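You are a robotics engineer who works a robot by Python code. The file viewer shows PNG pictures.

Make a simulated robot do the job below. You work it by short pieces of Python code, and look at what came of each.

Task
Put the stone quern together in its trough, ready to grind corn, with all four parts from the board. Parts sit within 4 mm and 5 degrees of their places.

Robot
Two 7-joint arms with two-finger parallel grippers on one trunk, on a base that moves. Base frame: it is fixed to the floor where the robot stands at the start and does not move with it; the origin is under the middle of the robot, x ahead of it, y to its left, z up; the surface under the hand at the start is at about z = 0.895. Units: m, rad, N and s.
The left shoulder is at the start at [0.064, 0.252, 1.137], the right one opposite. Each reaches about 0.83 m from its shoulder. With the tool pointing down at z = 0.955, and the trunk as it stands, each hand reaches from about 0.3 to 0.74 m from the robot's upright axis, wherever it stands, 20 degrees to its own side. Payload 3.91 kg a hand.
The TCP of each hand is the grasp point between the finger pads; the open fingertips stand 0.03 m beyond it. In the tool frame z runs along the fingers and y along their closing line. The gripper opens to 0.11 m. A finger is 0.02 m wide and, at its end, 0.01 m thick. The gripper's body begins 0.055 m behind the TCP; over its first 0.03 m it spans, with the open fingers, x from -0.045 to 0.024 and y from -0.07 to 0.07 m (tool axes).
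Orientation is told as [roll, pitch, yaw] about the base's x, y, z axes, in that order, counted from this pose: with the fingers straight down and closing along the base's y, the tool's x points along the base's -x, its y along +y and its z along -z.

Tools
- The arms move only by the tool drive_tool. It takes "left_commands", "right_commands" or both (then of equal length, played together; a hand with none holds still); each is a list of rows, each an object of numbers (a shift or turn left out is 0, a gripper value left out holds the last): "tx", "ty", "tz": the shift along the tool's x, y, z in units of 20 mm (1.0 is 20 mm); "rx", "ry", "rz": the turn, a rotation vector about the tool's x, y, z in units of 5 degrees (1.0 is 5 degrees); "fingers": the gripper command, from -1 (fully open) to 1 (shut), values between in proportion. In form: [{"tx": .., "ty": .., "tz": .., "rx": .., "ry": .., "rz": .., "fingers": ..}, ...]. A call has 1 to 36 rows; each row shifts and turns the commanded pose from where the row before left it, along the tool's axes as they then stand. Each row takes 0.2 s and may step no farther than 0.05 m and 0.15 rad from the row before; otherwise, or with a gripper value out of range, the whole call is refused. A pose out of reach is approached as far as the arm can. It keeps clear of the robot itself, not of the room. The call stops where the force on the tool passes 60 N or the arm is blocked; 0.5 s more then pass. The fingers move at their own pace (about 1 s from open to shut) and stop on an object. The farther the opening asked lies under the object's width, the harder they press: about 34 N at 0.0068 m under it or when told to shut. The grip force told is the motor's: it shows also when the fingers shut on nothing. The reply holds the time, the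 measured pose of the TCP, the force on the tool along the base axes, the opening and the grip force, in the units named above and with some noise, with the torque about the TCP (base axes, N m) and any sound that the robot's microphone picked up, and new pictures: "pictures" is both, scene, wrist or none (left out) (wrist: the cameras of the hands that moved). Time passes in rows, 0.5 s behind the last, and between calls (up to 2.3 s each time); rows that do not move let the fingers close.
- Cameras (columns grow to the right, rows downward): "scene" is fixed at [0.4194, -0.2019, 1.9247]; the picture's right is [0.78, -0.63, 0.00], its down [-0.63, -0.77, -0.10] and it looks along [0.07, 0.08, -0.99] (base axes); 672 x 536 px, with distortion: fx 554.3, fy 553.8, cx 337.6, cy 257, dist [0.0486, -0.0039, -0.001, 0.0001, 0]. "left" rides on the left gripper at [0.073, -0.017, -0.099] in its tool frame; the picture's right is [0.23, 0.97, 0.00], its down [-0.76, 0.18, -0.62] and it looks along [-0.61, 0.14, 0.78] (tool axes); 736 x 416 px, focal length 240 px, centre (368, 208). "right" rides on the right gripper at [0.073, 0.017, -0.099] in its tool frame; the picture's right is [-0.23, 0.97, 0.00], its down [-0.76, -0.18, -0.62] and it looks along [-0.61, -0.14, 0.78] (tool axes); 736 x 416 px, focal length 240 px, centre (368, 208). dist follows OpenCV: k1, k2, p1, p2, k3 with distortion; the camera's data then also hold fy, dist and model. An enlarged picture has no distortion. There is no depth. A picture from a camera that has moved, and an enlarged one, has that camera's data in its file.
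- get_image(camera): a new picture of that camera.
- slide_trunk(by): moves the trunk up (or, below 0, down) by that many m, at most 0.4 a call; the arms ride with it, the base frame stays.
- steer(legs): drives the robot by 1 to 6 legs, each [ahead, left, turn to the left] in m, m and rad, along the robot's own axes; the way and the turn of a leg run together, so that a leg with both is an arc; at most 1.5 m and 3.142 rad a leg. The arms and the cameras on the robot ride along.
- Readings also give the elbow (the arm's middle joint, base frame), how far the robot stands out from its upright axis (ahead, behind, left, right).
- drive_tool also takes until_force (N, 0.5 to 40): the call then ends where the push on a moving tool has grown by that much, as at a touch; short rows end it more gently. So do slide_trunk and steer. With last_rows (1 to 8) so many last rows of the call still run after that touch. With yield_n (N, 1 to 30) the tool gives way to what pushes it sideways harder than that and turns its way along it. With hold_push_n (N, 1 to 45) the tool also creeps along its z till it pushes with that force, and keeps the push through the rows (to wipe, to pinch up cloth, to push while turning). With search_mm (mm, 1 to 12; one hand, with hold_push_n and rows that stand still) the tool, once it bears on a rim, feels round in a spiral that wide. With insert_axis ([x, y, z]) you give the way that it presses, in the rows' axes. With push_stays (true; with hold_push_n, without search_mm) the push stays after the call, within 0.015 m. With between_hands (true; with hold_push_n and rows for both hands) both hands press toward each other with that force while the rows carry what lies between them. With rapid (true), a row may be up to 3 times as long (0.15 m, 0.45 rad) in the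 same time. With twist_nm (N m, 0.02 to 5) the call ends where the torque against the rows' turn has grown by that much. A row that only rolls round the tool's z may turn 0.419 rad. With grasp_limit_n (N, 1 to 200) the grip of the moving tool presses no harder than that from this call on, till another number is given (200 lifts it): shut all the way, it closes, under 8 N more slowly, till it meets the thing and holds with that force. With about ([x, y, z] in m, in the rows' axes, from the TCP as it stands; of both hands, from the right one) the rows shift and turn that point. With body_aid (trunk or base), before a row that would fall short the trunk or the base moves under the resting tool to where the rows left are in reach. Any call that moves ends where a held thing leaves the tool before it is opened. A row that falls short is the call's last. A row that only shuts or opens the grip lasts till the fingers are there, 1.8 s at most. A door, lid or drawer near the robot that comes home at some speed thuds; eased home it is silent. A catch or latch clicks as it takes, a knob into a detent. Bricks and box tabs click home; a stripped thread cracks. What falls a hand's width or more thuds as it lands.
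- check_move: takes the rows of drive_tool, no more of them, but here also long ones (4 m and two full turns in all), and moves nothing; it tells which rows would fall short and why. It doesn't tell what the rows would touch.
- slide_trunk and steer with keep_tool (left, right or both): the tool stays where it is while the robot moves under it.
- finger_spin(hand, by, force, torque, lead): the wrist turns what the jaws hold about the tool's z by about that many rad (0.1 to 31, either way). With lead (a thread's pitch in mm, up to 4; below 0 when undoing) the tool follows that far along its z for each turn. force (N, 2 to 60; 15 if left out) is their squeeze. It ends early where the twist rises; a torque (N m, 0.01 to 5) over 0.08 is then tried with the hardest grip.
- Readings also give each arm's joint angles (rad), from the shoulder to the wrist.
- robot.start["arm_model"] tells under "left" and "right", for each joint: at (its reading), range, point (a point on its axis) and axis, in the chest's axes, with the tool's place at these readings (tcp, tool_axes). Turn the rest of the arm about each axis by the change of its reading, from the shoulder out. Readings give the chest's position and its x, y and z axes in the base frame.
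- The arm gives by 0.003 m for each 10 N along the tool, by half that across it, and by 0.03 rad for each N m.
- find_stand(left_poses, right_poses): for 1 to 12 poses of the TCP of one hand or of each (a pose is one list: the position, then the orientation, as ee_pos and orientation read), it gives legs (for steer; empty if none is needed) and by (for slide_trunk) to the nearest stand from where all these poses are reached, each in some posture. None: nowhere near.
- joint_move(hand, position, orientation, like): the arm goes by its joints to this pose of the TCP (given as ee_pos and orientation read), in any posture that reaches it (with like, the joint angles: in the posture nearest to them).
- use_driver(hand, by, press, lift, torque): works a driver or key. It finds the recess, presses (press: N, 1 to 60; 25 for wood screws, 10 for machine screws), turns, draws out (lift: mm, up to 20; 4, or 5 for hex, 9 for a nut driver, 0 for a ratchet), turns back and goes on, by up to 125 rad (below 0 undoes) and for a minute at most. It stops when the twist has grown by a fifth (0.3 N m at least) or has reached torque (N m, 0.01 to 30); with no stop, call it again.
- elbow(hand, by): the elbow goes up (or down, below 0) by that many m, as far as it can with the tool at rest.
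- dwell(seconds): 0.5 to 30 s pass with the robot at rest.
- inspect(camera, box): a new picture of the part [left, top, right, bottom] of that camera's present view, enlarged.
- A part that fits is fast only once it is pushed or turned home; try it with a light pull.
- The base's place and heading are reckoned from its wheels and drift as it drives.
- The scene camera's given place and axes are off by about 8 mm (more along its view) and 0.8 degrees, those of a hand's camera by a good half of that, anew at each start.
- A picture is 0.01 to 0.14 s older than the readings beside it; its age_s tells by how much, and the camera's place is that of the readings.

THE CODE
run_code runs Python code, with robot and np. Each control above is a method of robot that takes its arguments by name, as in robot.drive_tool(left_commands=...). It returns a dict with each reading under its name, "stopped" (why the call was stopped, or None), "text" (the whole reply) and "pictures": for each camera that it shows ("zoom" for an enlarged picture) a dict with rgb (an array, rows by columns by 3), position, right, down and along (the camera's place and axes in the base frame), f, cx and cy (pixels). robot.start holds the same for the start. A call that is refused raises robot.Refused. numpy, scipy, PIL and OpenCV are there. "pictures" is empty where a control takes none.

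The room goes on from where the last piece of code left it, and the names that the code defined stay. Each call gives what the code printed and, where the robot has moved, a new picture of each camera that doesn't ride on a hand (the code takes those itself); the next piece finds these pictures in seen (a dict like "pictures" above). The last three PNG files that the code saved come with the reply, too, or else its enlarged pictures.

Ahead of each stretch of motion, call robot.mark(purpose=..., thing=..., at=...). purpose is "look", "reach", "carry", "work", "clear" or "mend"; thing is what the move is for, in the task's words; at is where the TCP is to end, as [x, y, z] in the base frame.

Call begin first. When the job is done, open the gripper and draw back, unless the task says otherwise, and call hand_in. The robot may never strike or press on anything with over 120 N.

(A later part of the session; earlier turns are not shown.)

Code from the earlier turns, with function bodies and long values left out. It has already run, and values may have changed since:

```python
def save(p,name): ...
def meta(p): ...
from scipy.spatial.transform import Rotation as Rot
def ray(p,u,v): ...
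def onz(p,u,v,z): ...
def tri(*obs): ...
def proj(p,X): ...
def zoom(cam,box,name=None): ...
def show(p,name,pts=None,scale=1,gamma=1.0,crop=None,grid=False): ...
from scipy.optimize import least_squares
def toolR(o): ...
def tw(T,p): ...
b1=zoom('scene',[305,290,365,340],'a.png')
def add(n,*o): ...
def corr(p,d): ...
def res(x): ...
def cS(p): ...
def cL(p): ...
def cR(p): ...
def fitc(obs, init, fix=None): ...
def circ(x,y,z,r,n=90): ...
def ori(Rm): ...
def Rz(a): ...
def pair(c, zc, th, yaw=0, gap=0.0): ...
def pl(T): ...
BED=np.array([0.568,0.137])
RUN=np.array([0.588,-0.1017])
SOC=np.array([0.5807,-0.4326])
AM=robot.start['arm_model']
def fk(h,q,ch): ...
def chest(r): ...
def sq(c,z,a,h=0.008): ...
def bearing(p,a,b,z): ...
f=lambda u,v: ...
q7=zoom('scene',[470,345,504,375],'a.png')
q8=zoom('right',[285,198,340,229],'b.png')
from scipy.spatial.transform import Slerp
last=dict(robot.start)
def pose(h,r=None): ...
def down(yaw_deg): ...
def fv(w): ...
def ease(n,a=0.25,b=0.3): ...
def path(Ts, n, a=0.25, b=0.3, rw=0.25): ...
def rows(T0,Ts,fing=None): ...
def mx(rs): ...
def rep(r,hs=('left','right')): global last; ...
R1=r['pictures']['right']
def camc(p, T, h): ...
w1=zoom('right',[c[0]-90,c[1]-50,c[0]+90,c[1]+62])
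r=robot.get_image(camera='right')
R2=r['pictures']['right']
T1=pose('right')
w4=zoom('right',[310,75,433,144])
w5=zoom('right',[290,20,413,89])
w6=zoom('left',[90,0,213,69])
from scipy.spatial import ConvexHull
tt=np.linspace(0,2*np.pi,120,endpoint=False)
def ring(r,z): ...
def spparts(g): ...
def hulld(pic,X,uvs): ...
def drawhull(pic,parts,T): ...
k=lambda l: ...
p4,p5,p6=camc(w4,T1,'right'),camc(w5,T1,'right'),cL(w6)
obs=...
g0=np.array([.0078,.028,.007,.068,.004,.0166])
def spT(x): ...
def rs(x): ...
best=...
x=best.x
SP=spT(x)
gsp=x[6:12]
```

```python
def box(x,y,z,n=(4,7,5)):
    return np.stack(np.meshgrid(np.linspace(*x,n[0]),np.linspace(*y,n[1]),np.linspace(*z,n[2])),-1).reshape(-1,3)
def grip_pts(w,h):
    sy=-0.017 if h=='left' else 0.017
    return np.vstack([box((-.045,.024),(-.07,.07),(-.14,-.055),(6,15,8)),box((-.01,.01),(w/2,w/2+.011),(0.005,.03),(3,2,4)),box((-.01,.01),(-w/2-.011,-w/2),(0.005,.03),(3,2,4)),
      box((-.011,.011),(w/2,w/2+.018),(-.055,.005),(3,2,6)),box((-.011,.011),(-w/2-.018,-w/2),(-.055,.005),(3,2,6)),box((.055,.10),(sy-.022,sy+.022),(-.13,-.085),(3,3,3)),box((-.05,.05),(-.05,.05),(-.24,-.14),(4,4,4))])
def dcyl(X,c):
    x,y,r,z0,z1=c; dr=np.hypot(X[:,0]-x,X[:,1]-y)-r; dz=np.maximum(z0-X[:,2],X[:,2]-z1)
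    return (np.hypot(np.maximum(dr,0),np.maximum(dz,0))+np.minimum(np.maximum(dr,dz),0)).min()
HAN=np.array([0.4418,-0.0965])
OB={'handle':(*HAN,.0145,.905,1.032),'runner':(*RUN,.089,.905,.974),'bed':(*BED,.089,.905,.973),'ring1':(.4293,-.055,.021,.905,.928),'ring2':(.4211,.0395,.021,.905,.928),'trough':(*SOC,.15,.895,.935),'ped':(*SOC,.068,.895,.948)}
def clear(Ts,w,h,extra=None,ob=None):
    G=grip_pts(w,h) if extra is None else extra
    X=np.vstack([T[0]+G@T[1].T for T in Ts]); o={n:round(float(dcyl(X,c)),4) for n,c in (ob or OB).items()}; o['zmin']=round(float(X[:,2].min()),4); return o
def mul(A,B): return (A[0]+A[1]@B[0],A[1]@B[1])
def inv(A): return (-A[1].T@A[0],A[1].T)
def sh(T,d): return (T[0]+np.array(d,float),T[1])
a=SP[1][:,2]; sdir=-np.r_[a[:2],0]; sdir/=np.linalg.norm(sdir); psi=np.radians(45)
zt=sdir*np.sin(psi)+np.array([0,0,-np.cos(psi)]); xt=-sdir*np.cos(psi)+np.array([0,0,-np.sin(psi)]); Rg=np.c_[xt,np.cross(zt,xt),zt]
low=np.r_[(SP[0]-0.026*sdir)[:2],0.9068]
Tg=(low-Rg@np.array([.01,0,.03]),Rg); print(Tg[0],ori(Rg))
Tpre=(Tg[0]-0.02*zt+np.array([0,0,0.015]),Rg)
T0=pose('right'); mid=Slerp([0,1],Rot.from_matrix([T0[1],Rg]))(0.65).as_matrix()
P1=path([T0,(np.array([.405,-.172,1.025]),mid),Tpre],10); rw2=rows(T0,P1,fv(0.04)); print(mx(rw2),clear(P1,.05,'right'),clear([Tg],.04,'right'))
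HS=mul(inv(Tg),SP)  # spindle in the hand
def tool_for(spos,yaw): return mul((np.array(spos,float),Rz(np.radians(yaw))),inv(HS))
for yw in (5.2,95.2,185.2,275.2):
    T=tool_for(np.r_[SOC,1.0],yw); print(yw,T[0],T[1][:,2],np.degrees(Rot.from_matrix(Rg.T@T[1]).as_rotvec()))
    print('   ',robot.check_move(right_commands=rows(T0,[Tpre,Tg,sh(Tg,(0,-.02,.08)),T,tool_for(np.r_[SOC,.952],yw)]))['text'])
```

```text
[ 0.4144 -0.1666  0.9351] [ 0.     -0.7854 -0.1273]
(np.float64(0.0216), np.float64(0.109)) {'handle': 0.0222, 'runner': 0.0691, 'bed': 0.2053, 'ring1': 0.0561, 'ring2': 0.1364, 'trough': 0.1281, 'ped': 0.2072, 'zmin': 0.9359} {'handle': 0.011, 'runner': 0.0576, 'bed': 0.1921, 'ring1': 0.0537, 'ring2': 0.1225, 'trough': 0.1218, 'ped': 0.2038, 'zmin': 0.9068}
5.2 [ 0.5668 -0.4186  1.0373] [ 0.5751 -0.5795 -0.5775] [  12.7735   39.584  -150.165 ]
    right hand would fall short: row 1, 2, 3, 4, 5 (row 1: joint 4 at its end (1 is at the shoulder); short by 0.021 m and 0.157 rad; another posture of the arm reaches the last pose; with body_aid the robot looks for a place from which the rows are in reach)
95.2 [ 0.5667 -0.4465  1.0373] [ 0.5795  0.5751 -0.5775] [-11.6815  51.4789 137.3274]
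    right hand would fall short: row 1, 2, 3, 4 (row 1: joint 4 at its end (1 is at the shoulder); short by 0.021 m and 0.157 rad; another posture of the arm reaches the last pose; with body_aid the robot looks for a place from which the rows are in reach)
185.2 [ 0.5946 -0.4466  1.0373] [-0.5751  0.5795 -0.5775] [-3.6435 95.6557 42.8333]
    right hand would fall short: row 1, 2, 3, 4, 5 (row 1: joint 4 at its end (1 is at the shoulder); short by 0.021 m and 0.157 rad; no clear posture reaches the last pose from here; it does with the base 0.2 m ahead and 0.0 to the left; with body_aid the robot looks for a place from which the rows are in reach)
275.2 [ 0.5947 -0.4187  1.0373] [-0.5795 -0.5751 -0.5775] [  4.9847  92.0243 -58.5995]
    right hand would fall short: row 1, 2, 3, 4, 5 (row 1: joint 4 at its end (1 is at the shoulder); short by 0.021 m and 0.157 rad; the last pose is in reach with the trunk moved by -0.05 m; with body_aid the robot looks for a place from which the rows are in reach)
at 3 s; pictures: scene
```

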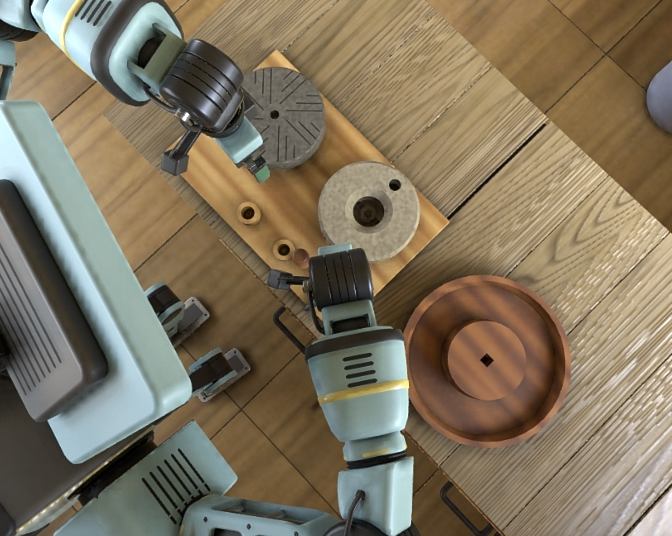

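```python
def ik(h,T,q0,ch,pref=None,it=60):
    q=np.array(q0,float); rg=np.array(AM[h]['range']); 
    def f(q):
        P,Rt,_,_=fk(h,q,ch)
        m=np.minimum(q-rg[:,0],rg[:,1]-q)
        return np.r_[(P-T[0])*100,Rot.from_matrix(Rt@T[1].T).as_rotvec()*20,(q-q0)*0.05,np.maximum(0.3-m,0)*0.1]
    s=least_squares(f,np.clip(q,rg[:,0]+1e-4,rg[:,1]-1e-4),bounds=(rg[:,0],rg[:,1]),max_nfev=it)
    return s.x,np.linalg.norm(s.fun[:3])/100,np.linalg.norm(s.fun[3:6])/20
q=np.array(last['right_joint angles']); CH=chest(last)
for q4_ in (0.035,0.3,1,2,2.3,2.513):
    q2_=q.copy();q2_[3]=q4_; o=fk('right',q2_,CH); print(q4_,np.linalg.norm(o[2][5]-o[2][1]))
def graspT(psi_deg):
    psi=np.radians(psi_deg)
    zt=sdir*np.sin(psi)+np.array([0,0,-np.cos(psi)]); xt=-sdir*np.cos(psi)+np.array([0,0,-np.sin(psi)]); Rg=np.c_[xt,np.cross(zt,xt),zt]
    return (low-Rg@np.array([.01,0,.03]),Rg)
for ps in (25,30,35,40):
    Tg=graspT(ps); Tpre=(Tg[0]+np.array([-.003,0,0.03]),Tg[1]); HS=mul(inv(Tg),SP)
    print(ps,np.linalg.norm(Tg[0]-.19*Tg[1][:,2]-o[2][1]),clear([Tg],.04,'right'),clear([tool_for(np.r_[SOC,.952],95.2)],.04,'right'))
    print('   ',robot.check_move(right_commands=rows(T0,[Tpre,Tg]))['text'])
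    for yw in (5.2,95.2,275.2):
        T=tool_for(np.r_[SOC,1.0],yw)
        print('   ',yw,robot.check_move(right_commands=rows(T0,[Tpre,Tg,sh(Tg,(0.01,-.03,.06)),T,tool_for(np.r_[SOC,.952],yw)]))['text'])
```

```text
0.035 0.6409397196106941
0.3 0.6417835453609033
1 0.5905496107758652
2 0.39687969482112406
2.3 0.3170738770883357
2.513 0.2560890207197592
25 0.2985392416539699 {'handle': -0.0104, 'runner': 0.0539, 'bed': 0.1792, 'ring1': 0.0536, 'ring2': 0.1254, 'trough': 0.1175, 'ped': 0.1846, 'zmin': 0.9068} {'handle': 0.3165, 'runner': 0.2134, 'bed': 0.4512, 'ring1': 0.3568, 'ring2': 0.448, 'trough': 0.0145, 'ped': 0.0129, 'zmin': 0.9495}
    every row is in reach
    5.2 right hand would fall short: row 4, 5 (row 4: joint 2, 7 at its end (1 is at the shoulder); short by 0.107 m and 1.117 rad; another posture of the arm reaches the last pose; with body_aid the robot looks for a place from which the rows are in reach)
    95.2 every row is in reach
    275.2 right hand would fall short: row 4, 5 (row 4: joint 2, 6 at its end (1 is at the shoulder); short by 0.115 m and 0.803 rad; the last pose is in reach with the trunk moved by -0.2 m; with body_aid the robot looks for a place from which the rows are in reach)
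30 0.2838904442720132 {'handle': -0.0113, 'runner': 0.0546, 'bed': 0.1822, 'ring1': 0.0536, 'ring2': 0.1245, 'trough': 0.1199, 'ped': 0.1908, 'zmin': 0.9068} {'handle': 0.3165, 'runner': 0.2134, 'bed': 0.4512, 'ring1': 0.357, 'ring2': 0.448, 'trough': 0.023, 'ped': 0.0134, 'zmin': 0.958}
    every row is in reach
    5.2 right hand would fall short: row 4, 5 (row 4: joint 2, 7 at its end (1 is at the shoulder); short by 0.106 m and 1.1 rad; another posture of the arm reaches the last pose; with body_aid the robot looks for a place from which the rows are in reach)
    95.2 every row is in reach
    275.2 right hand would fall short: row 4, 5 (row 4: joint 2, 6 at its end (1 is at the shoulder); short by 0.103 m and 0.716 rad; the last pose is in reach with the trunk moved by -0.2 m; with body_aid the robot looks for a place from which the rows are in reach)
35 0.27071658751660643 {'handle': -0.0061, 'runner': 0.0555, 'bed': 0.1854, 'ring1': 0.0536, 'ring2': 0.1236, 'trough': 0.1204, 'ped': 0.1969, 'zmin': 0.9068} {'handle': 0.3165, 'runner': 0.2134, 'bed': 0.4512, 'ring1': 0.357, 'ring2': 0.448, 'trough': 0.0271, 'ped': 0.0141, 'zmin': 0.9621}
    every row is in reach
    5.2 right hand would fall short: row 4, 5 (row 4: joint 2, 7 at its end (1 is at the shoulder); short by 0.108 m and 1.1 rad; another posture of the arm reaches the last pose; with body_aid the robot looks for a place from which the rows are in reach)
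    95.2 every row is in reach
    275.2 right hand would fall short: row 4, 5 (row 4: joint 2, 6, 7 at its end (1 is at the shoulder); short by 0.094 m and 0.646 rad; the last pose is in reach with the trunk moved by -0.1 m; with body_aid the robot looks for a place from which the rows are in reach)
40 0.2593498476738787 {'handle': 0.0024, 'runner': 0.0565, 'bed': 0.1887, 'ring1': 0.0536, 'ring2': 0.123, 'trough': 0.1211, 'ped': 0.2029, 'zmin': 0.9068} {'handle': 0.3151, 'runner': 0.2134, 'bed': 0.4512, 'ring1': 0.357, 'ring2': 0.448, 'trough': 0.0279, 'ped': 0.0149, 'zmin': 0.9629}
    right hand would fall short: row 1 (row 1: joint 4 at its end (1 is at the shoulder); short by 0.004 m and 0.035 rad; another posture of the arm reaches the last pose; with body_aid the robot looks for a place from which the rows are in reach)
    5.2 right hand would fall short: row 1, 3, 4, 5 (row 1: joint 4 at its end (1 is at the shoulder); short by 0.004 m and 0.035 rad; another posture of the arm reaches the last pose; with body_aid the robot looks for a place from which the rows are in reach)
    95.2 right hand would fall short: row 1, 3 (row 1: joint 4 at its end (1 is at the shoulder); short by 0.004 m and 0.035 rad; another posture of the arm reaches the last pose; with body_aid the robot looks for a place from which the rows are in reach)
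    275.2 right hand would fall short: row 1, 3, 4, 5 (row 1: joint 4 at its end (1 is at the shoulder); short by 0.004 m and 0.035 rad; the last pose is in reach with the trunk moved by -0.05 m; with body_aid the robot looks for a place from which the rows are in reach)
at 3 s; pictures: scene
```

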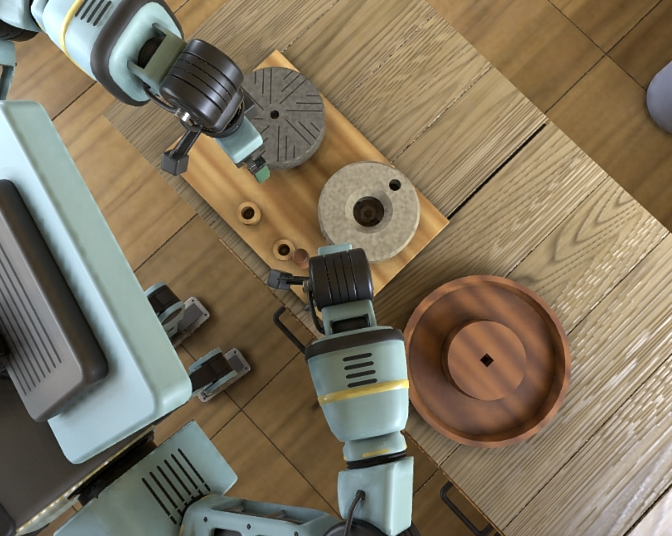

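```python
g1=zoom('scene',[150,40,300,190])
TLn=pose('left')
def edges(x,y,z):
    o=[]
    for u in np.linspace(0,1,25):
        for a_ in (0,1):
            for b_ in (0,1):
                o+=[(x[0]+u*(x[1]-x[0]),y[a_],z[b_]),(x[a_],y[0]+u*(y[1]-y[0]),z[b_]),(x[a_],y[b_],z[0]+u*(z[1]-z[0]))]
    return np.array(o)
E=edges((-.045,.024),(-.07,.07),(-.085,-.055))
show(g1,'a.png',scale=1.6,gamma=.7,pts=proj(cS(g1),TLn[0]+E@TLn[1].T))
r=robot.get_image(camera='left'); L2=r['pictures']['left']; show(L2,'b.png',scale=1.5,pts=proj(cL(L2),TLn[0]+E@TLn[1].T))
```

```text
at 3 s; pictures: a.png, b.png
```

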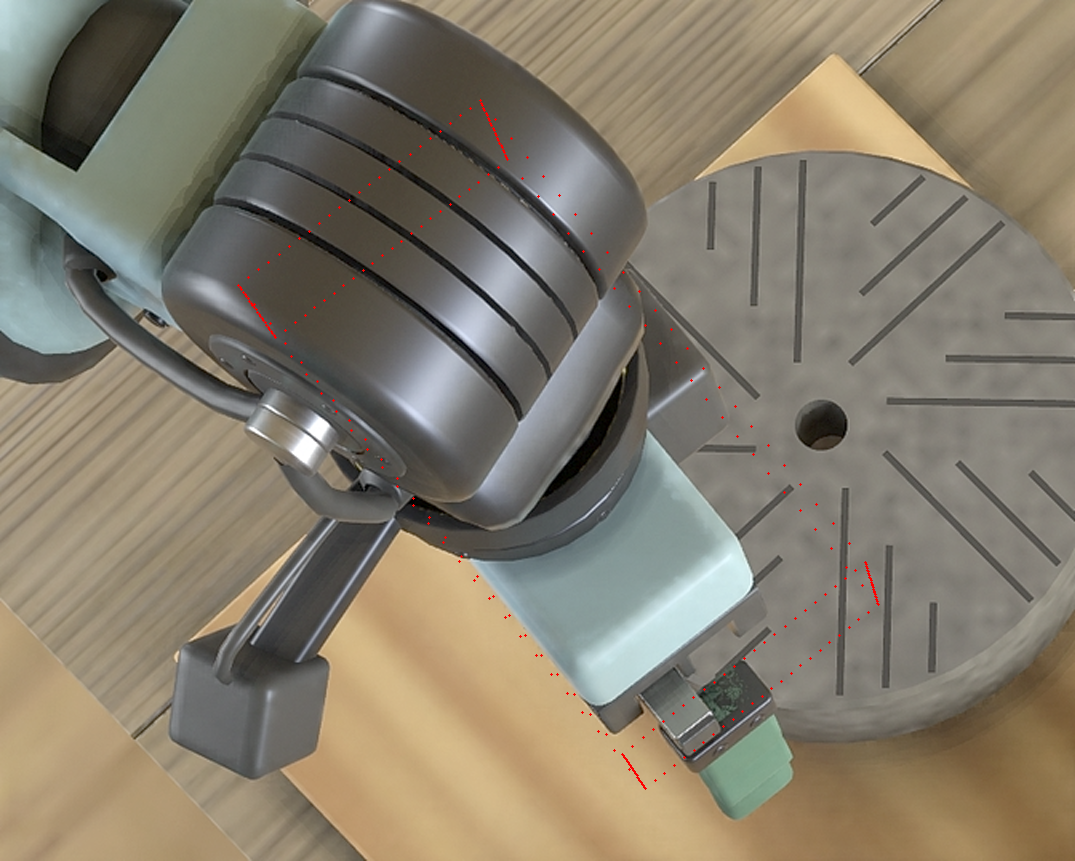

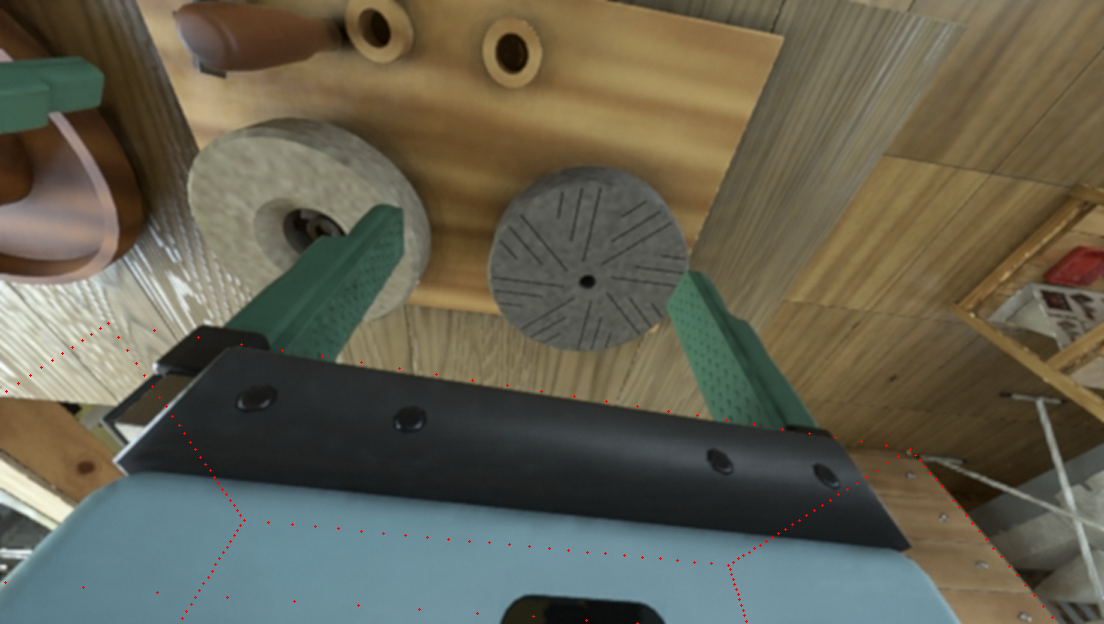

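```python
def grip_pts(w,h):
    sy=-0.017 if h=='left' else 0.017
    return np.vstack([box((-.025,.025),(-.061,.061),(-.12,-.055),(5,13,7)),box((-.046,-.024),(-.028,.028),(-.12,-.065),(3,6,6)),
      box((-.015,.015),(-w/2-.016,w/2+.016),(-.07,-.045),(3,8,3)),
      box((-.01,.01),(w/2,w/2+.011),(0.005,.03),(3,2,4)),box((-.01,.01),(-w/2-.011,-w/2),(0.005,.03),(3,2,4)),
      box((-.011,.011),(w/2,w/2+.016),(-.055,.005),(3,2,6)),box((-.011,.011),(-w/2-.016,-w/2),(-.055,.005),(3,2,6)),box((.058,.10),(sy-.02,sy+.02),(-.13,-.088),(3,3,3)),box((-.045,.045),(-.045,.045),(-.24,-.12),(4,4,5))])
Tg=graspT(36); Tpre=(Tg[0]+np.array([-.002,0,0.028]),Tg[1]); HS=mul(inv(Tg),SP)
T0=pose('right'); mid=Slerp([0,1],Rot.from_matrix([T0[1],Tg[1]]))(0.7).as_matrix()
P1=path([T0,(np.array([.42,-.172,1.015]),mid),Tpre],9); rw2=rows(T0,P1,fv(0.04)); print(mx(rw2),clear(P1,.05,'right'),clear([Tg],.04,'right'))
cm=robot.check_move(right_commands=rw2)['text']; print(cm)
if 'every row' in cm and clear(P1,.05,'right')['handle']>0.01:
    robot.mark(purpose='mend',thing='spindle, which fell over on the board',at=[float(v) for v in Tg[0]])
    r=robot.drive_tool(right_commands=rw2,pictures='wrist'); rep(r,['right']); print(Tpre[0],ori(Tpre[1]),r['right_joint angles'])
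    T2=pose('right'); R3=r['pictures']['right']; save(R3,'a.png')
    c=proj(camc(R3,T2,'right'),SP[0]+0.015*SP[1][:,2])[0]; w7=zoom('right',[c[0]-130,c[1]-75,c[0]+130,c[1]+75])
    show(w7,'b.png',scale=1.5,gamma=.6,pts=drawhull(camc(w7,T2,'right'),spparts(gsp),SP))
```

```text
(np.float64(0.0208), np.float64(0.102)) {'handle': 0.0137, 'runner': 0.0557, 'bed': 0.2051, 'ring1': 0.0571, 'ring2': 0.1432, 'trough': 0.1183, 'ped': 0.1996, 'zmin': 0.9348} {'handle': 0.014, 'runner': 0.0557, 'bed': 0.1989, 'ring1': 0.0556, 'ring2': 0.1319, 'trough': 0.1206, 'ped': 0.2026, 'zmin': 0.9068}
every row is in reach
t 5.4 stopped: None
right [0.4158, -0.1662, 0.9631] [0.004, -0.625, -0.128] F [-0.1, -0.2, -0.3] M [-0.02, 0.01, 0.01] open 0.04 0.1
  right joints allow a turn about the tool's z of : [4.189, -1.92]
[ 0.4169 -0.1672  0.9649] [ 0.     -0.6283 -0.1273] [-0.703, 2.461, 1.093, 2.491, -2.155, 1.426, -1.122]
at 5 s; pictures: scene, a.png, b.png
```

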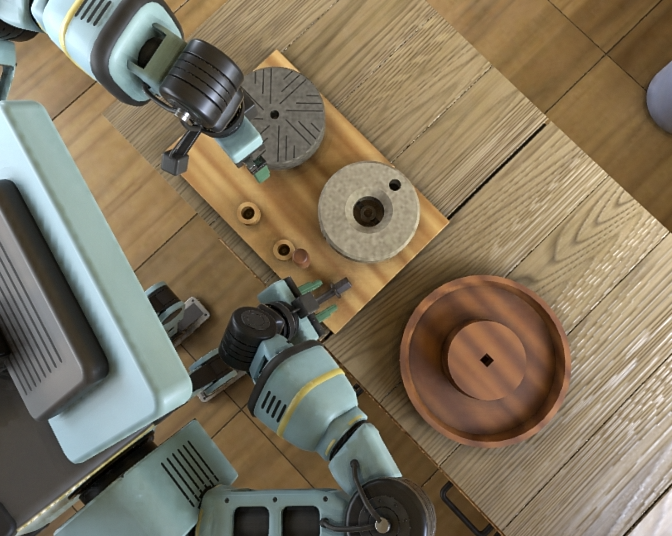

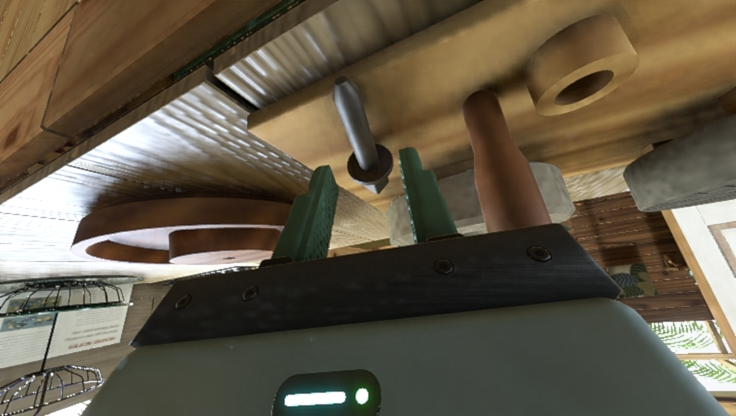

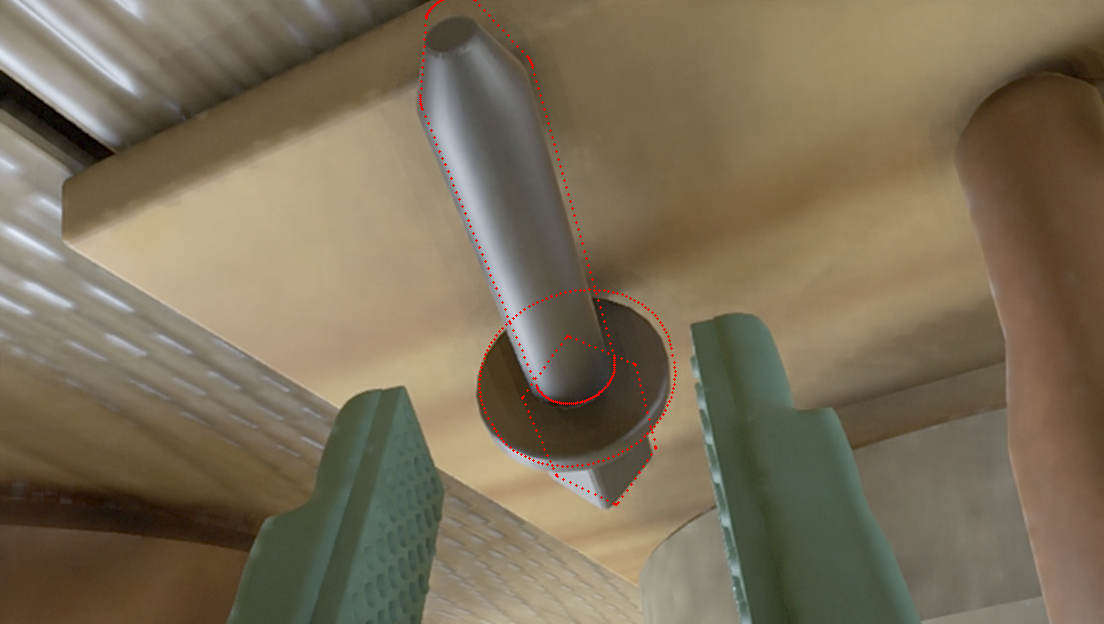

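```python
p7=camc(w7,T2,'right')
print('corner top',tri((p7,64/1.5,241/1.5),(camc(w1,T1,'right'),147/1.5,172/1.5),(cS(b1),336,475)))
print('tip',tri((p7,452/1.5,35/1.5),(p5,329/1.5,135/1.5)), SP[0]+SP[1][:,2]*gsp[3])
w8=zoom('right',[60,160,310,300]); show(w8,'a.png',scale=1.5,gamma=.7,pts=np.vstack([proj(camc(w8,T2,'right'),X) for X in (circ(*SOC,.9478,.0678),circ(*SOC,.9345,.1496),sq(SOC,.9478,np.radians(5.2),.00875))]))
w9=zoom('right',[370,120,610,255]); show(w9,'b.png',scale=1.5,gamma=.7,pts=np.vstack([proj(camc(w9,T2,'right'),X) for X in (circ(*RUN,.9736,.0847),circ(*RUN,.93,.089))]))
w10=zoom('right',[590,90,736,230]); show(w10,'c.png',scale=1.5,gamma=.7,pts=np.vstack([proj(camc(w10,T2,'right'),X) for X in (circ(*BED,.9727,.0875),circ(*BED,.932,.089))]))
```

```text
corner top (array([ 0.4046, -0.2321,  0.9065]), [0.0001, 0.0003, 0.0003])
tip (array([ 0.3891, -0.1634,  0.913 ]), [0.0002, 0.0002]) [ 0.3886 -0.1633  0.9106]
at 5 s; pictures: a.png, b.png, c.png
```

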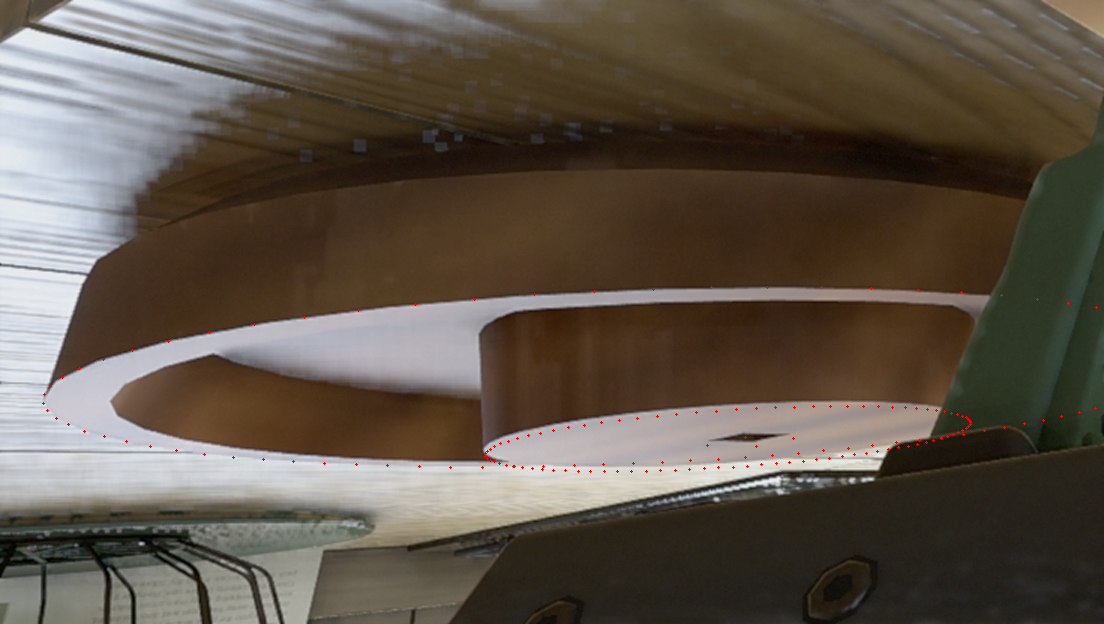

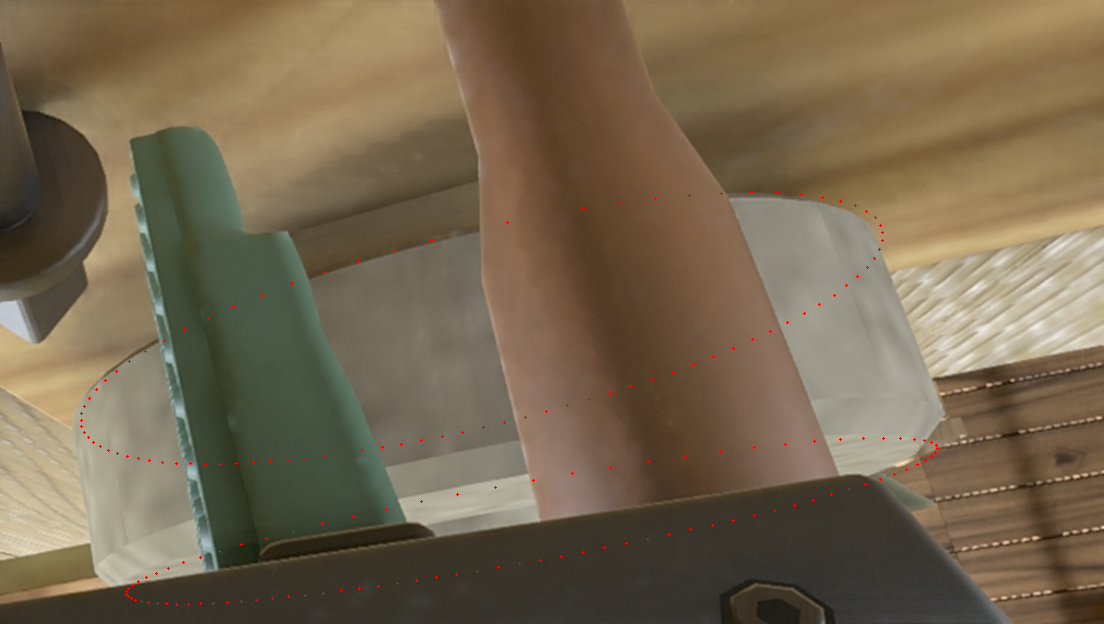

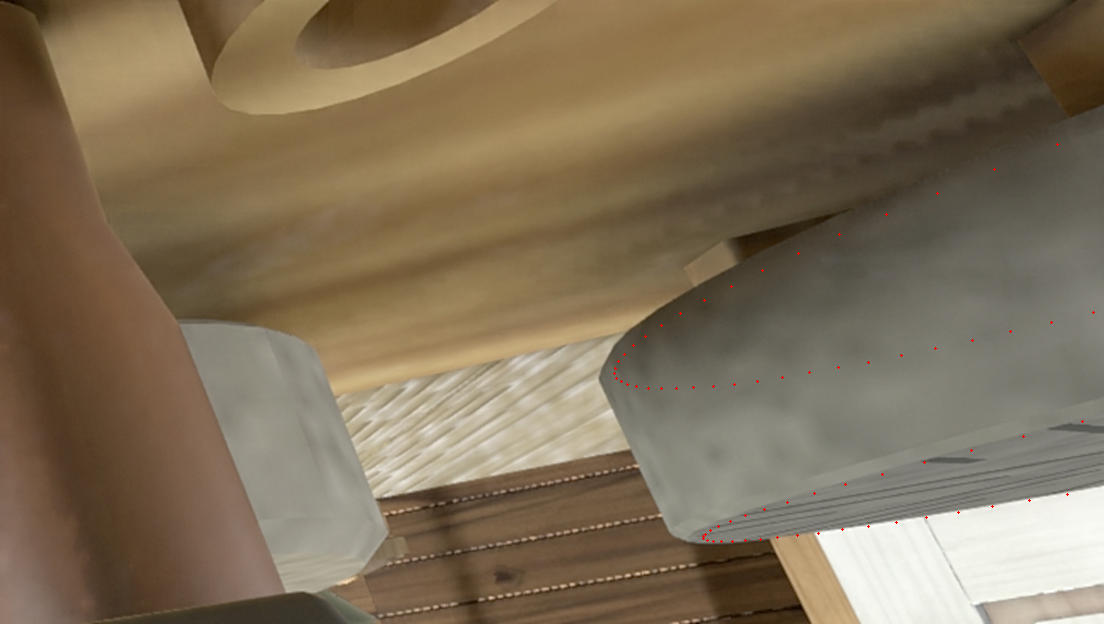

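```python
print(R1['position'],w4['position'],R3['position'],w10['position'])
SP=(SP[0]+np.array([0.0003,-0.0003,0.0013]),SP[1])
low=np.r_[(SP[0]-0.026*sdir)[:2],0.9083]
Tg=graspT(36)
T0=pose('right')
P=path([T0,Tg],4,a=.2,b=.6); rw=rows(T0,P)+[{'fingers':1.0}]
robot.mark(purpose='reach',thing='spindle',at=[float(v) for v in Tg[0]])
r=robot.drive_tool(right_commands=rw,pictures='wrist'); rep(r,['right']); print(Tg[0],ori(Tg[1]))
T3=pose('right'); R4=r['pictures']['right']; save(R4,'a.png')
c=proj(camc(R4,T3,'right'),SP[0]+0.015*SP[1][:,2])[0]; w11=zoom('right',[c[0]-130,c[1]-75,c[0]+130,c[1]+75])
show(w11,'b.png',scale=1.5,gamma=.6,pts=drawhull(camc(w11,T3,'right'),spparts(gsp),SP))
```

```text
[ 0.4033 -0.1286  1.1653] [ 0.4032 -0.1286  1.1652] [ 0.3028 -0.1361  1.0014] [ 0.3028 -0.1361  1.0014]
t 7.3 stopped: None
right [0.419, -0.1684, 0.9388] [-0.004, -0.632, -0.126] F [-0.2, -1.1, 0.4] M [-0.02, 0.02, -0.03] open 0.013 34.1
  right joints allow a turn about the tool's z of : [4.189, -1.92]
[ 0.4192 -0.1675  0.9384] [ 0.     -0.6283 -0.1273]
at 7 s; pictures: scene, a.png, b.png
```

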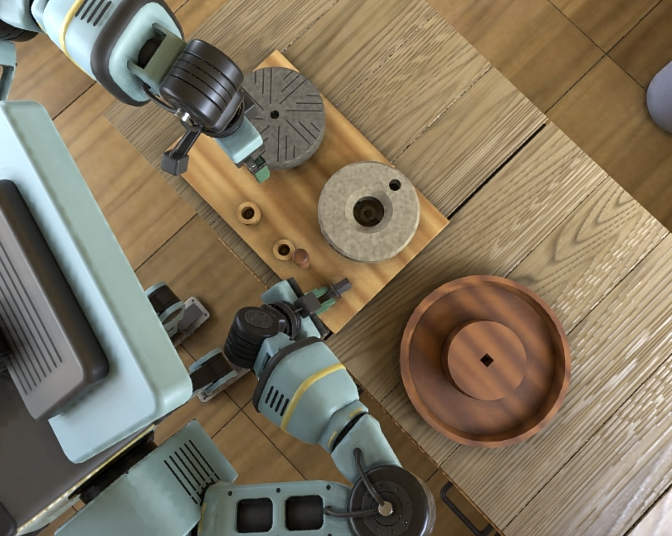

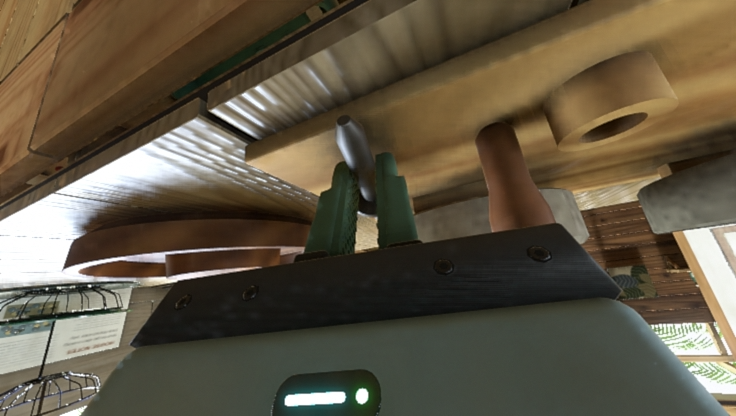

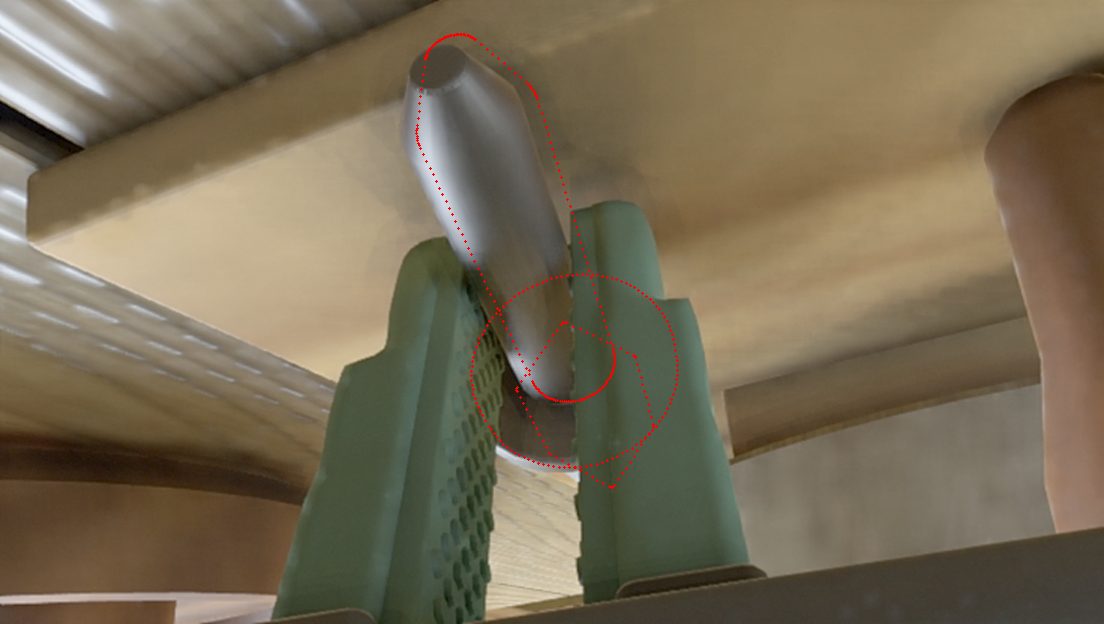

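```python
s1=zoom('scene',[305,270,361,315]); show(s1,'a.png',scale=1.5,gamma=.6,pts=drawhull(cS(s1),spparts(gsp),SP))
w12=zoom('left',[90,0,213,69]); show(w12,'b.png',scale=1.5,gamma=.6,pts=drawhull(cL(w12),spparts(gsp),SP))
```

```text
at 7 s; pictures: a.png, b.png
```

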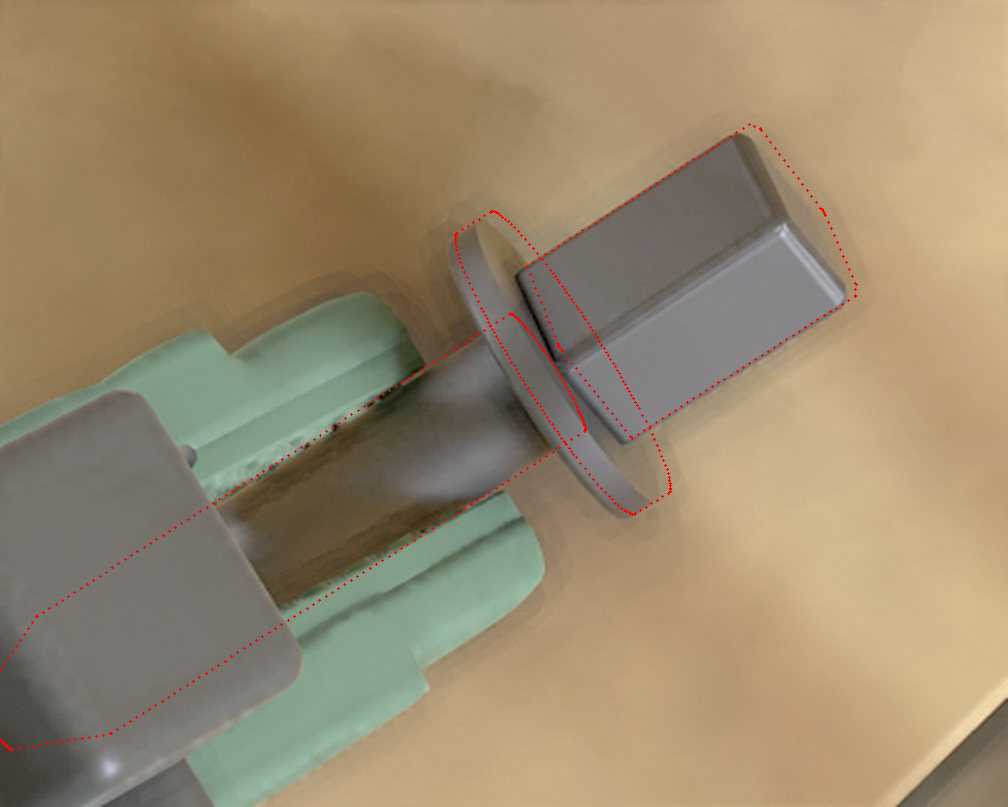

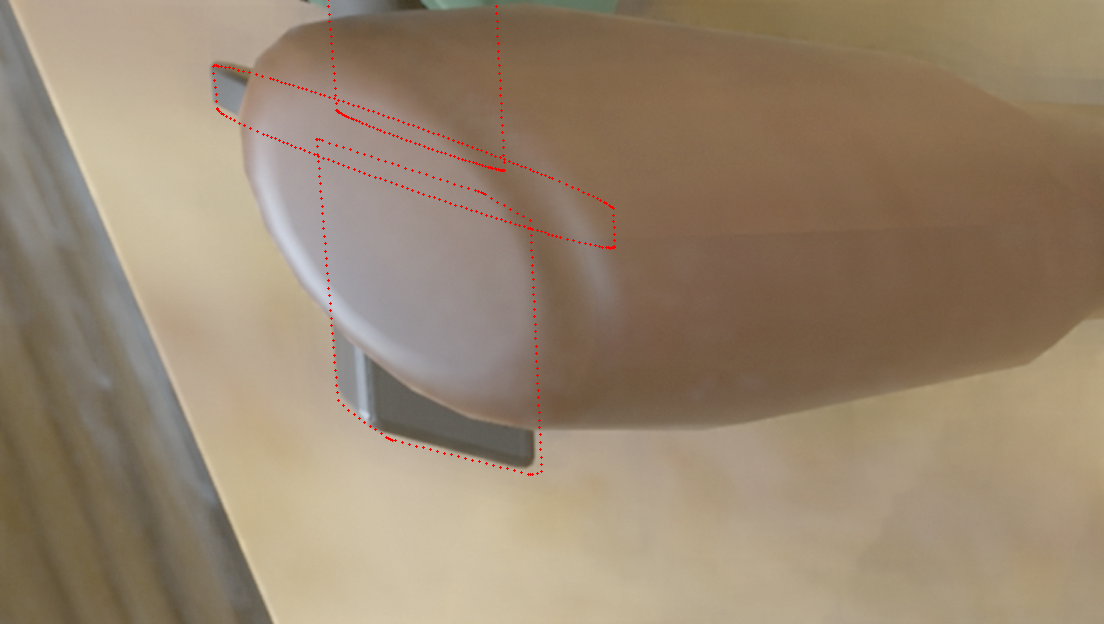

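```python
def linedist(pic,A,B,uvs):
    a,b=proj(pic,[A,B]); n=np.array([-(b-a)[1],(b-a)[0]]); n/=np.linalg.norm(n); return (np.array(uvs)-a)@n
pS,pR,pL=cS(s1),camc(w11,T3,'right'),cL(w12)
obs2=[(pS,'sh',k([(530,265),(730,135),(634,439),(840,305)]),0),(pS,'fl',k([(451,240),(470,218),(628,516),(520,410),(590,493)]),0),(pS,'pin',k([(425,370),(480,336),(505,490),(548,460)]),0),
(pR,'pin',k([(404,110),(428,200),(460,262),(523,105),(546,180),(567,243),(430,46),(490,65)]),1),(pR,'fl',k([(497,450),(540,470)]),1),
(pL,'sh',k([(333,325),(336,385),(350,408),(410,436),(510,465),(534,440)]),2),(pL,'fl',k([(211,70),(214,103)]),2)]
gs=gsp.copy(); gs[4]=0.0036
def rs2(x):
    T=spT(x); P=spparts(gs); r=[]; off=x[6:].reshape(3,2)
    for pic,n,uv,i in obs2: r+=list(hulld(pic,T[0]+P[n]@T[1].T,uv+off[i])/1.0)
    hh=gs[0]-0.0002
    A,B=[tw(T,(-hh,hh,zz)) for zz in(-.004,-.03)]
    r+=list(linedist(pS,A,B,k([(567,361),(781,226)])+off[0])/0.7)
    r+=list(linedist(pL,A,B,k([(361,350),(365,410)])+off[2])/1.5)
    r+=list((off/np.array([[8],[3],[6]])).ravel())
    # the pin lies midway between the pads
    H=mul(inv(T3),T); r+=[tw(H,(0,0,.012))[1]/.0003,tw(H,(0,0,.033))[1]/.0003]
    return np.array(r)
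s=least_squares(rs2,np.r_[SP[0],x[3:6],np.zeros(6)],x_scale=np.r_[[.001]*3,[.02]*3,[1]*6]); print(s.cost,s.x[:3],np.degrees(s.x[3:6]),s.x[6:]); print(s.fun.round(1))
SP2=spT(s.x); HS=mul(inv(T3),SP2); print(HS)
for uv in ([(332.5,160),(444,272.5),(335.5,383),(224,270)],): 
    c=np.array([onz(cS(q7),*u,.947) for u in uv]); print(c.mean(0),[bearing(cS(q7),uv[i],uv[(i+1)%4],.947)%90 for i in range(4)])
for uv in ([(272,181.5),(369,155.5),(415.5,233.5),(321,258)],): 
    c=np.array([onz(cR(q8),*u,.947) for u in uv]); print(c.mean(0),[bearing(cR(q8),uv[i],uv[(i+1)%4],.947)%90 for i in range(4)])
print(tri((cS(q7),334,271.4),(cR(q8),344.4,207),(camc(w8,T2,'right'),750/1.5,437/1.5)))
```

```text
49.6788729091004 [ 0.4547 -0.173   0.9243] [172.8854 100.5257  43.0783] [11.9335 -2.2841  3.3407  1.3418 -8.8943  2.1994]
[-0.1  0.4 -0.4 -1.4 -0.7  4.8 -2.7  2.  -1.9  0.2 -0.6  2.8  1.5  1.   1.1  0.3 -0.3 -0.8 -0.1 -2.1  2.1 -1.  -0.5  1.4  2.4  1.3 -1.1 -0.   2.9
 -1.5  0.2  0.5  2.7 -0.4 -0.2  1.5 -0.3  1.1  0.4 -1.5  0.4  0.  -0.2]
(array([-0.0205,  0.0001,  0.033 ]), array([[ 0.3156, -0.2971,  0.9012],
       [-0.6801, -0.7331, -0.0035],
       [ 0.6617, -0.6118, -0.4334]]))
[ 0.5808 -0.4331  0.947 ] [np.float64(4.842491853867799), np.float64(4.779104530739517), np.float64(4.795067157621801), np.float64(4.736370585600451)]
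[ 0.5815 -0.4327  0.947 ] [np.float64(5.171347657263453), np.float64(4.5557032295034485), np.float64(5.0178776862355505), np.float64(5.211473722742994)]
(array([ 0.5812, -0.4331,  0.9465]), [0.0003, 0.0005, 0.0003])
at 7 s; pictures: none, as the robot has not moved
```

```python
SOC=np.array([0.5812,-0.4329]); ZP=0.9468; YS=94.9
Tab=tool_for(np.r_[SOC,ZP+0.0315+0.012],YS); print(Tab[0],ori(Tab[1]),np.degrees(Rot.from_matrix(T3[1].T@Tab[1]).magnitude()))
sl=Slerp([0,1],Rot.from_matrix([T3[1],Tab[1]])); Rm_=lambda u: sl(u).as_matrix()
W=[T3,(T3[0]+[.004,-.012,.032],Rm_(.01)),(np.array([.455,-.245,1.02]),Rm_(.25)),(np.array([.535,-.39,1.065]),Rm_(.78)),(Tab[0]+[-.002,.002,.022],Rm_(.995)),Tab]
P=path(W,32,a=.15,b=.2,rw=.2); rw3=rows(T3,P); print(mx(rw3))
SPp=np.vstack(list(spparts(gs).values()))[::7]; SPp=HS[0]+SPp@HS[1].T
print(clear(P,.014,'right')); print(clear(P,.014,'right',extra=SPp))
print(robot.check_move(right_commands=rw3+rows(Tab,[sh(Tab,(0,0,-.042))]))['text'])
q=np.array(last['right_joint angles'])
for i,T in enumerate(P):
    q,e1,e2=ik('right',T,q,CH)
    if i%4==3: print(i,q.round(2),round(e1,4),round(e2,4),fk('right',q,CH)[2][3])
```

```text
[ 0.5685 -0.4493  1.0231] [-0.0081  1.1225 -2.2405] 143.3410893844862
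(np.float64(0.0148), np.float64(0.098))
{'handle': 0.0144, 'runner': 0.0616, 'bed': 0.2019, 'ring1': 0.0685, 'ring2': 0.1362, 'trough': 0.066, 'ped': 0.053, 'zmin': 0.9139}
{'handle': 0.0488, 'runner': 0.0327, 'bed': 0.2255, 'ring1': 0.0857, 'ring2': 0.1797, 'trough': 0.0241, 'ped': 0.0111, 'zmin': 0.9122}
every row is in reach
3 [-0.85  2.32  1.29  2.48 -2.13  1.5  -1.25] 0.0 0.0 [ 0.3051 -0.477   1.1903]
7 [-0.82  2.08  1.41  2.37 -1.86  1.34 -1.29] 0.0 0.0 [ 0.2447 -0.5291  1.185 ]
11 [-0.82  1.92  1.47  2.2  -1.6   1.21 -1.32] 0.0 0.0 [ 0.2004 -0.5553  1.1726]
15 [-0.85  1.83  1.51  2.01 -1.35  1.13 -1.33] 0.0 0.0 [ 0.1735 -0.567   1.163 ]
19 [-0.86  1.78  1.48  1.82 -1.09  1.07 -1.32] 0.0 0.0 [ 0.1592 -0.5721  1.1577]
23 [-0.86  1.76  1.42  1.63 -0.83  1.   -1.29] 0.0 0.0 [ 0.1533 -0.574   1.1538]
27 [-0.87  1.76  1.29  1.47 -0.53  0.92 -1.29] 0.0 0.0 [ 0.155  -0.5737  1.1499]
31 [-0.86  1.77  1.18  1.44 -0.4   0.86 -1.36] 0.0 0.0 [ 0.1578 -0.573   1.1479]
at 7 s; pictures: scene
```

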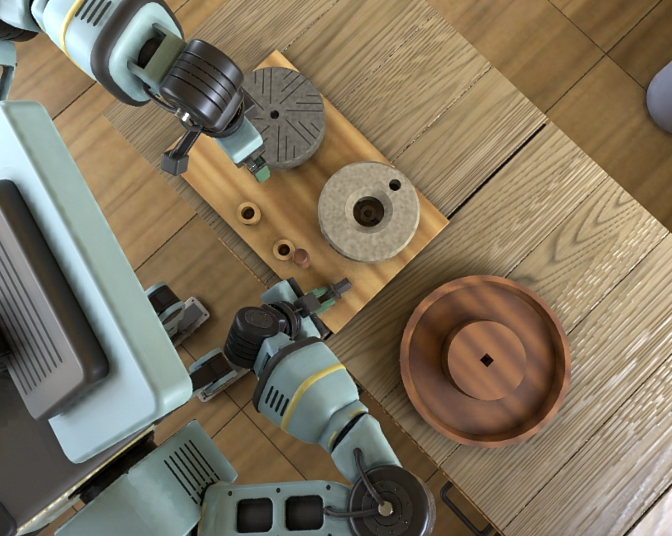

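```python
P=path(W,26,a=.15,b=.2,rw=.2); rw3=rows(T3,P); print(mx(rw3))
robot.mark(purpose='carry',thing='spindle',at=[float(v) for v in Tab[0]-[0,0,.04]])
r=robot.drive_tool(right_commands=rw3,pictures='wrist'); rep(r,['right']); print(Tab[0],ori(Tab[1]))
T4=pose('right'); R5=r['pictures']['right']; SPn=mul(T4,HS); print(SPn)
c=proj(camc(R5,T4,'right'),SPn[0]+0.015*SPn[1][:,2])[0]; w13=zoom('right',[c[0]-130,c[1]-75,c[0]+130,c[1]+75])
show(w13,'a.png',scale=1.5,gamma=.6,pts=np.vstack([drawhull(camc(w13,T4,'right'),spparts(gs),SPn),proj(camc(w13,T4,'right'),circ(*SOC,ZP,.0678))]))
s2=zoom('scene',[462,340,518,385]); show(s2,'b.png',scale=1.5,gamma=.6,pts=drawhull(cS(s2),spparts(gs),SPn))
c=proj(cL(L2),SPn[0])[0]; print(c)
```

```text
(np.float64(0.0183), np.float64(0.121))
t 12.9 stopped: None
right [0.5707, -0.4492, 1.023] [-0.006, 1.119, -2.234] F [-0.3, -0.5, -1.4] M [-0.02, 0.03, -0.02] open 0.0129 33.7
  right joints allow a turn about the tool's z of : [5.236, -1.571]
[ 0.5685 -0.4493  1.0231] [-0.0081  1.1225 -2.2405]
(array([ 0.5833, -0.4328,  0.9901]), array([[-0.09  , -0.9959,  0.0014],
       [ 0.9959, -0.09  ,  0.0033],
       [-0.0032,  0.0017,  1.    ]]))
[-158.3232   98.0684]
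at 13 s; pictures: scene, a.png, b.png
```

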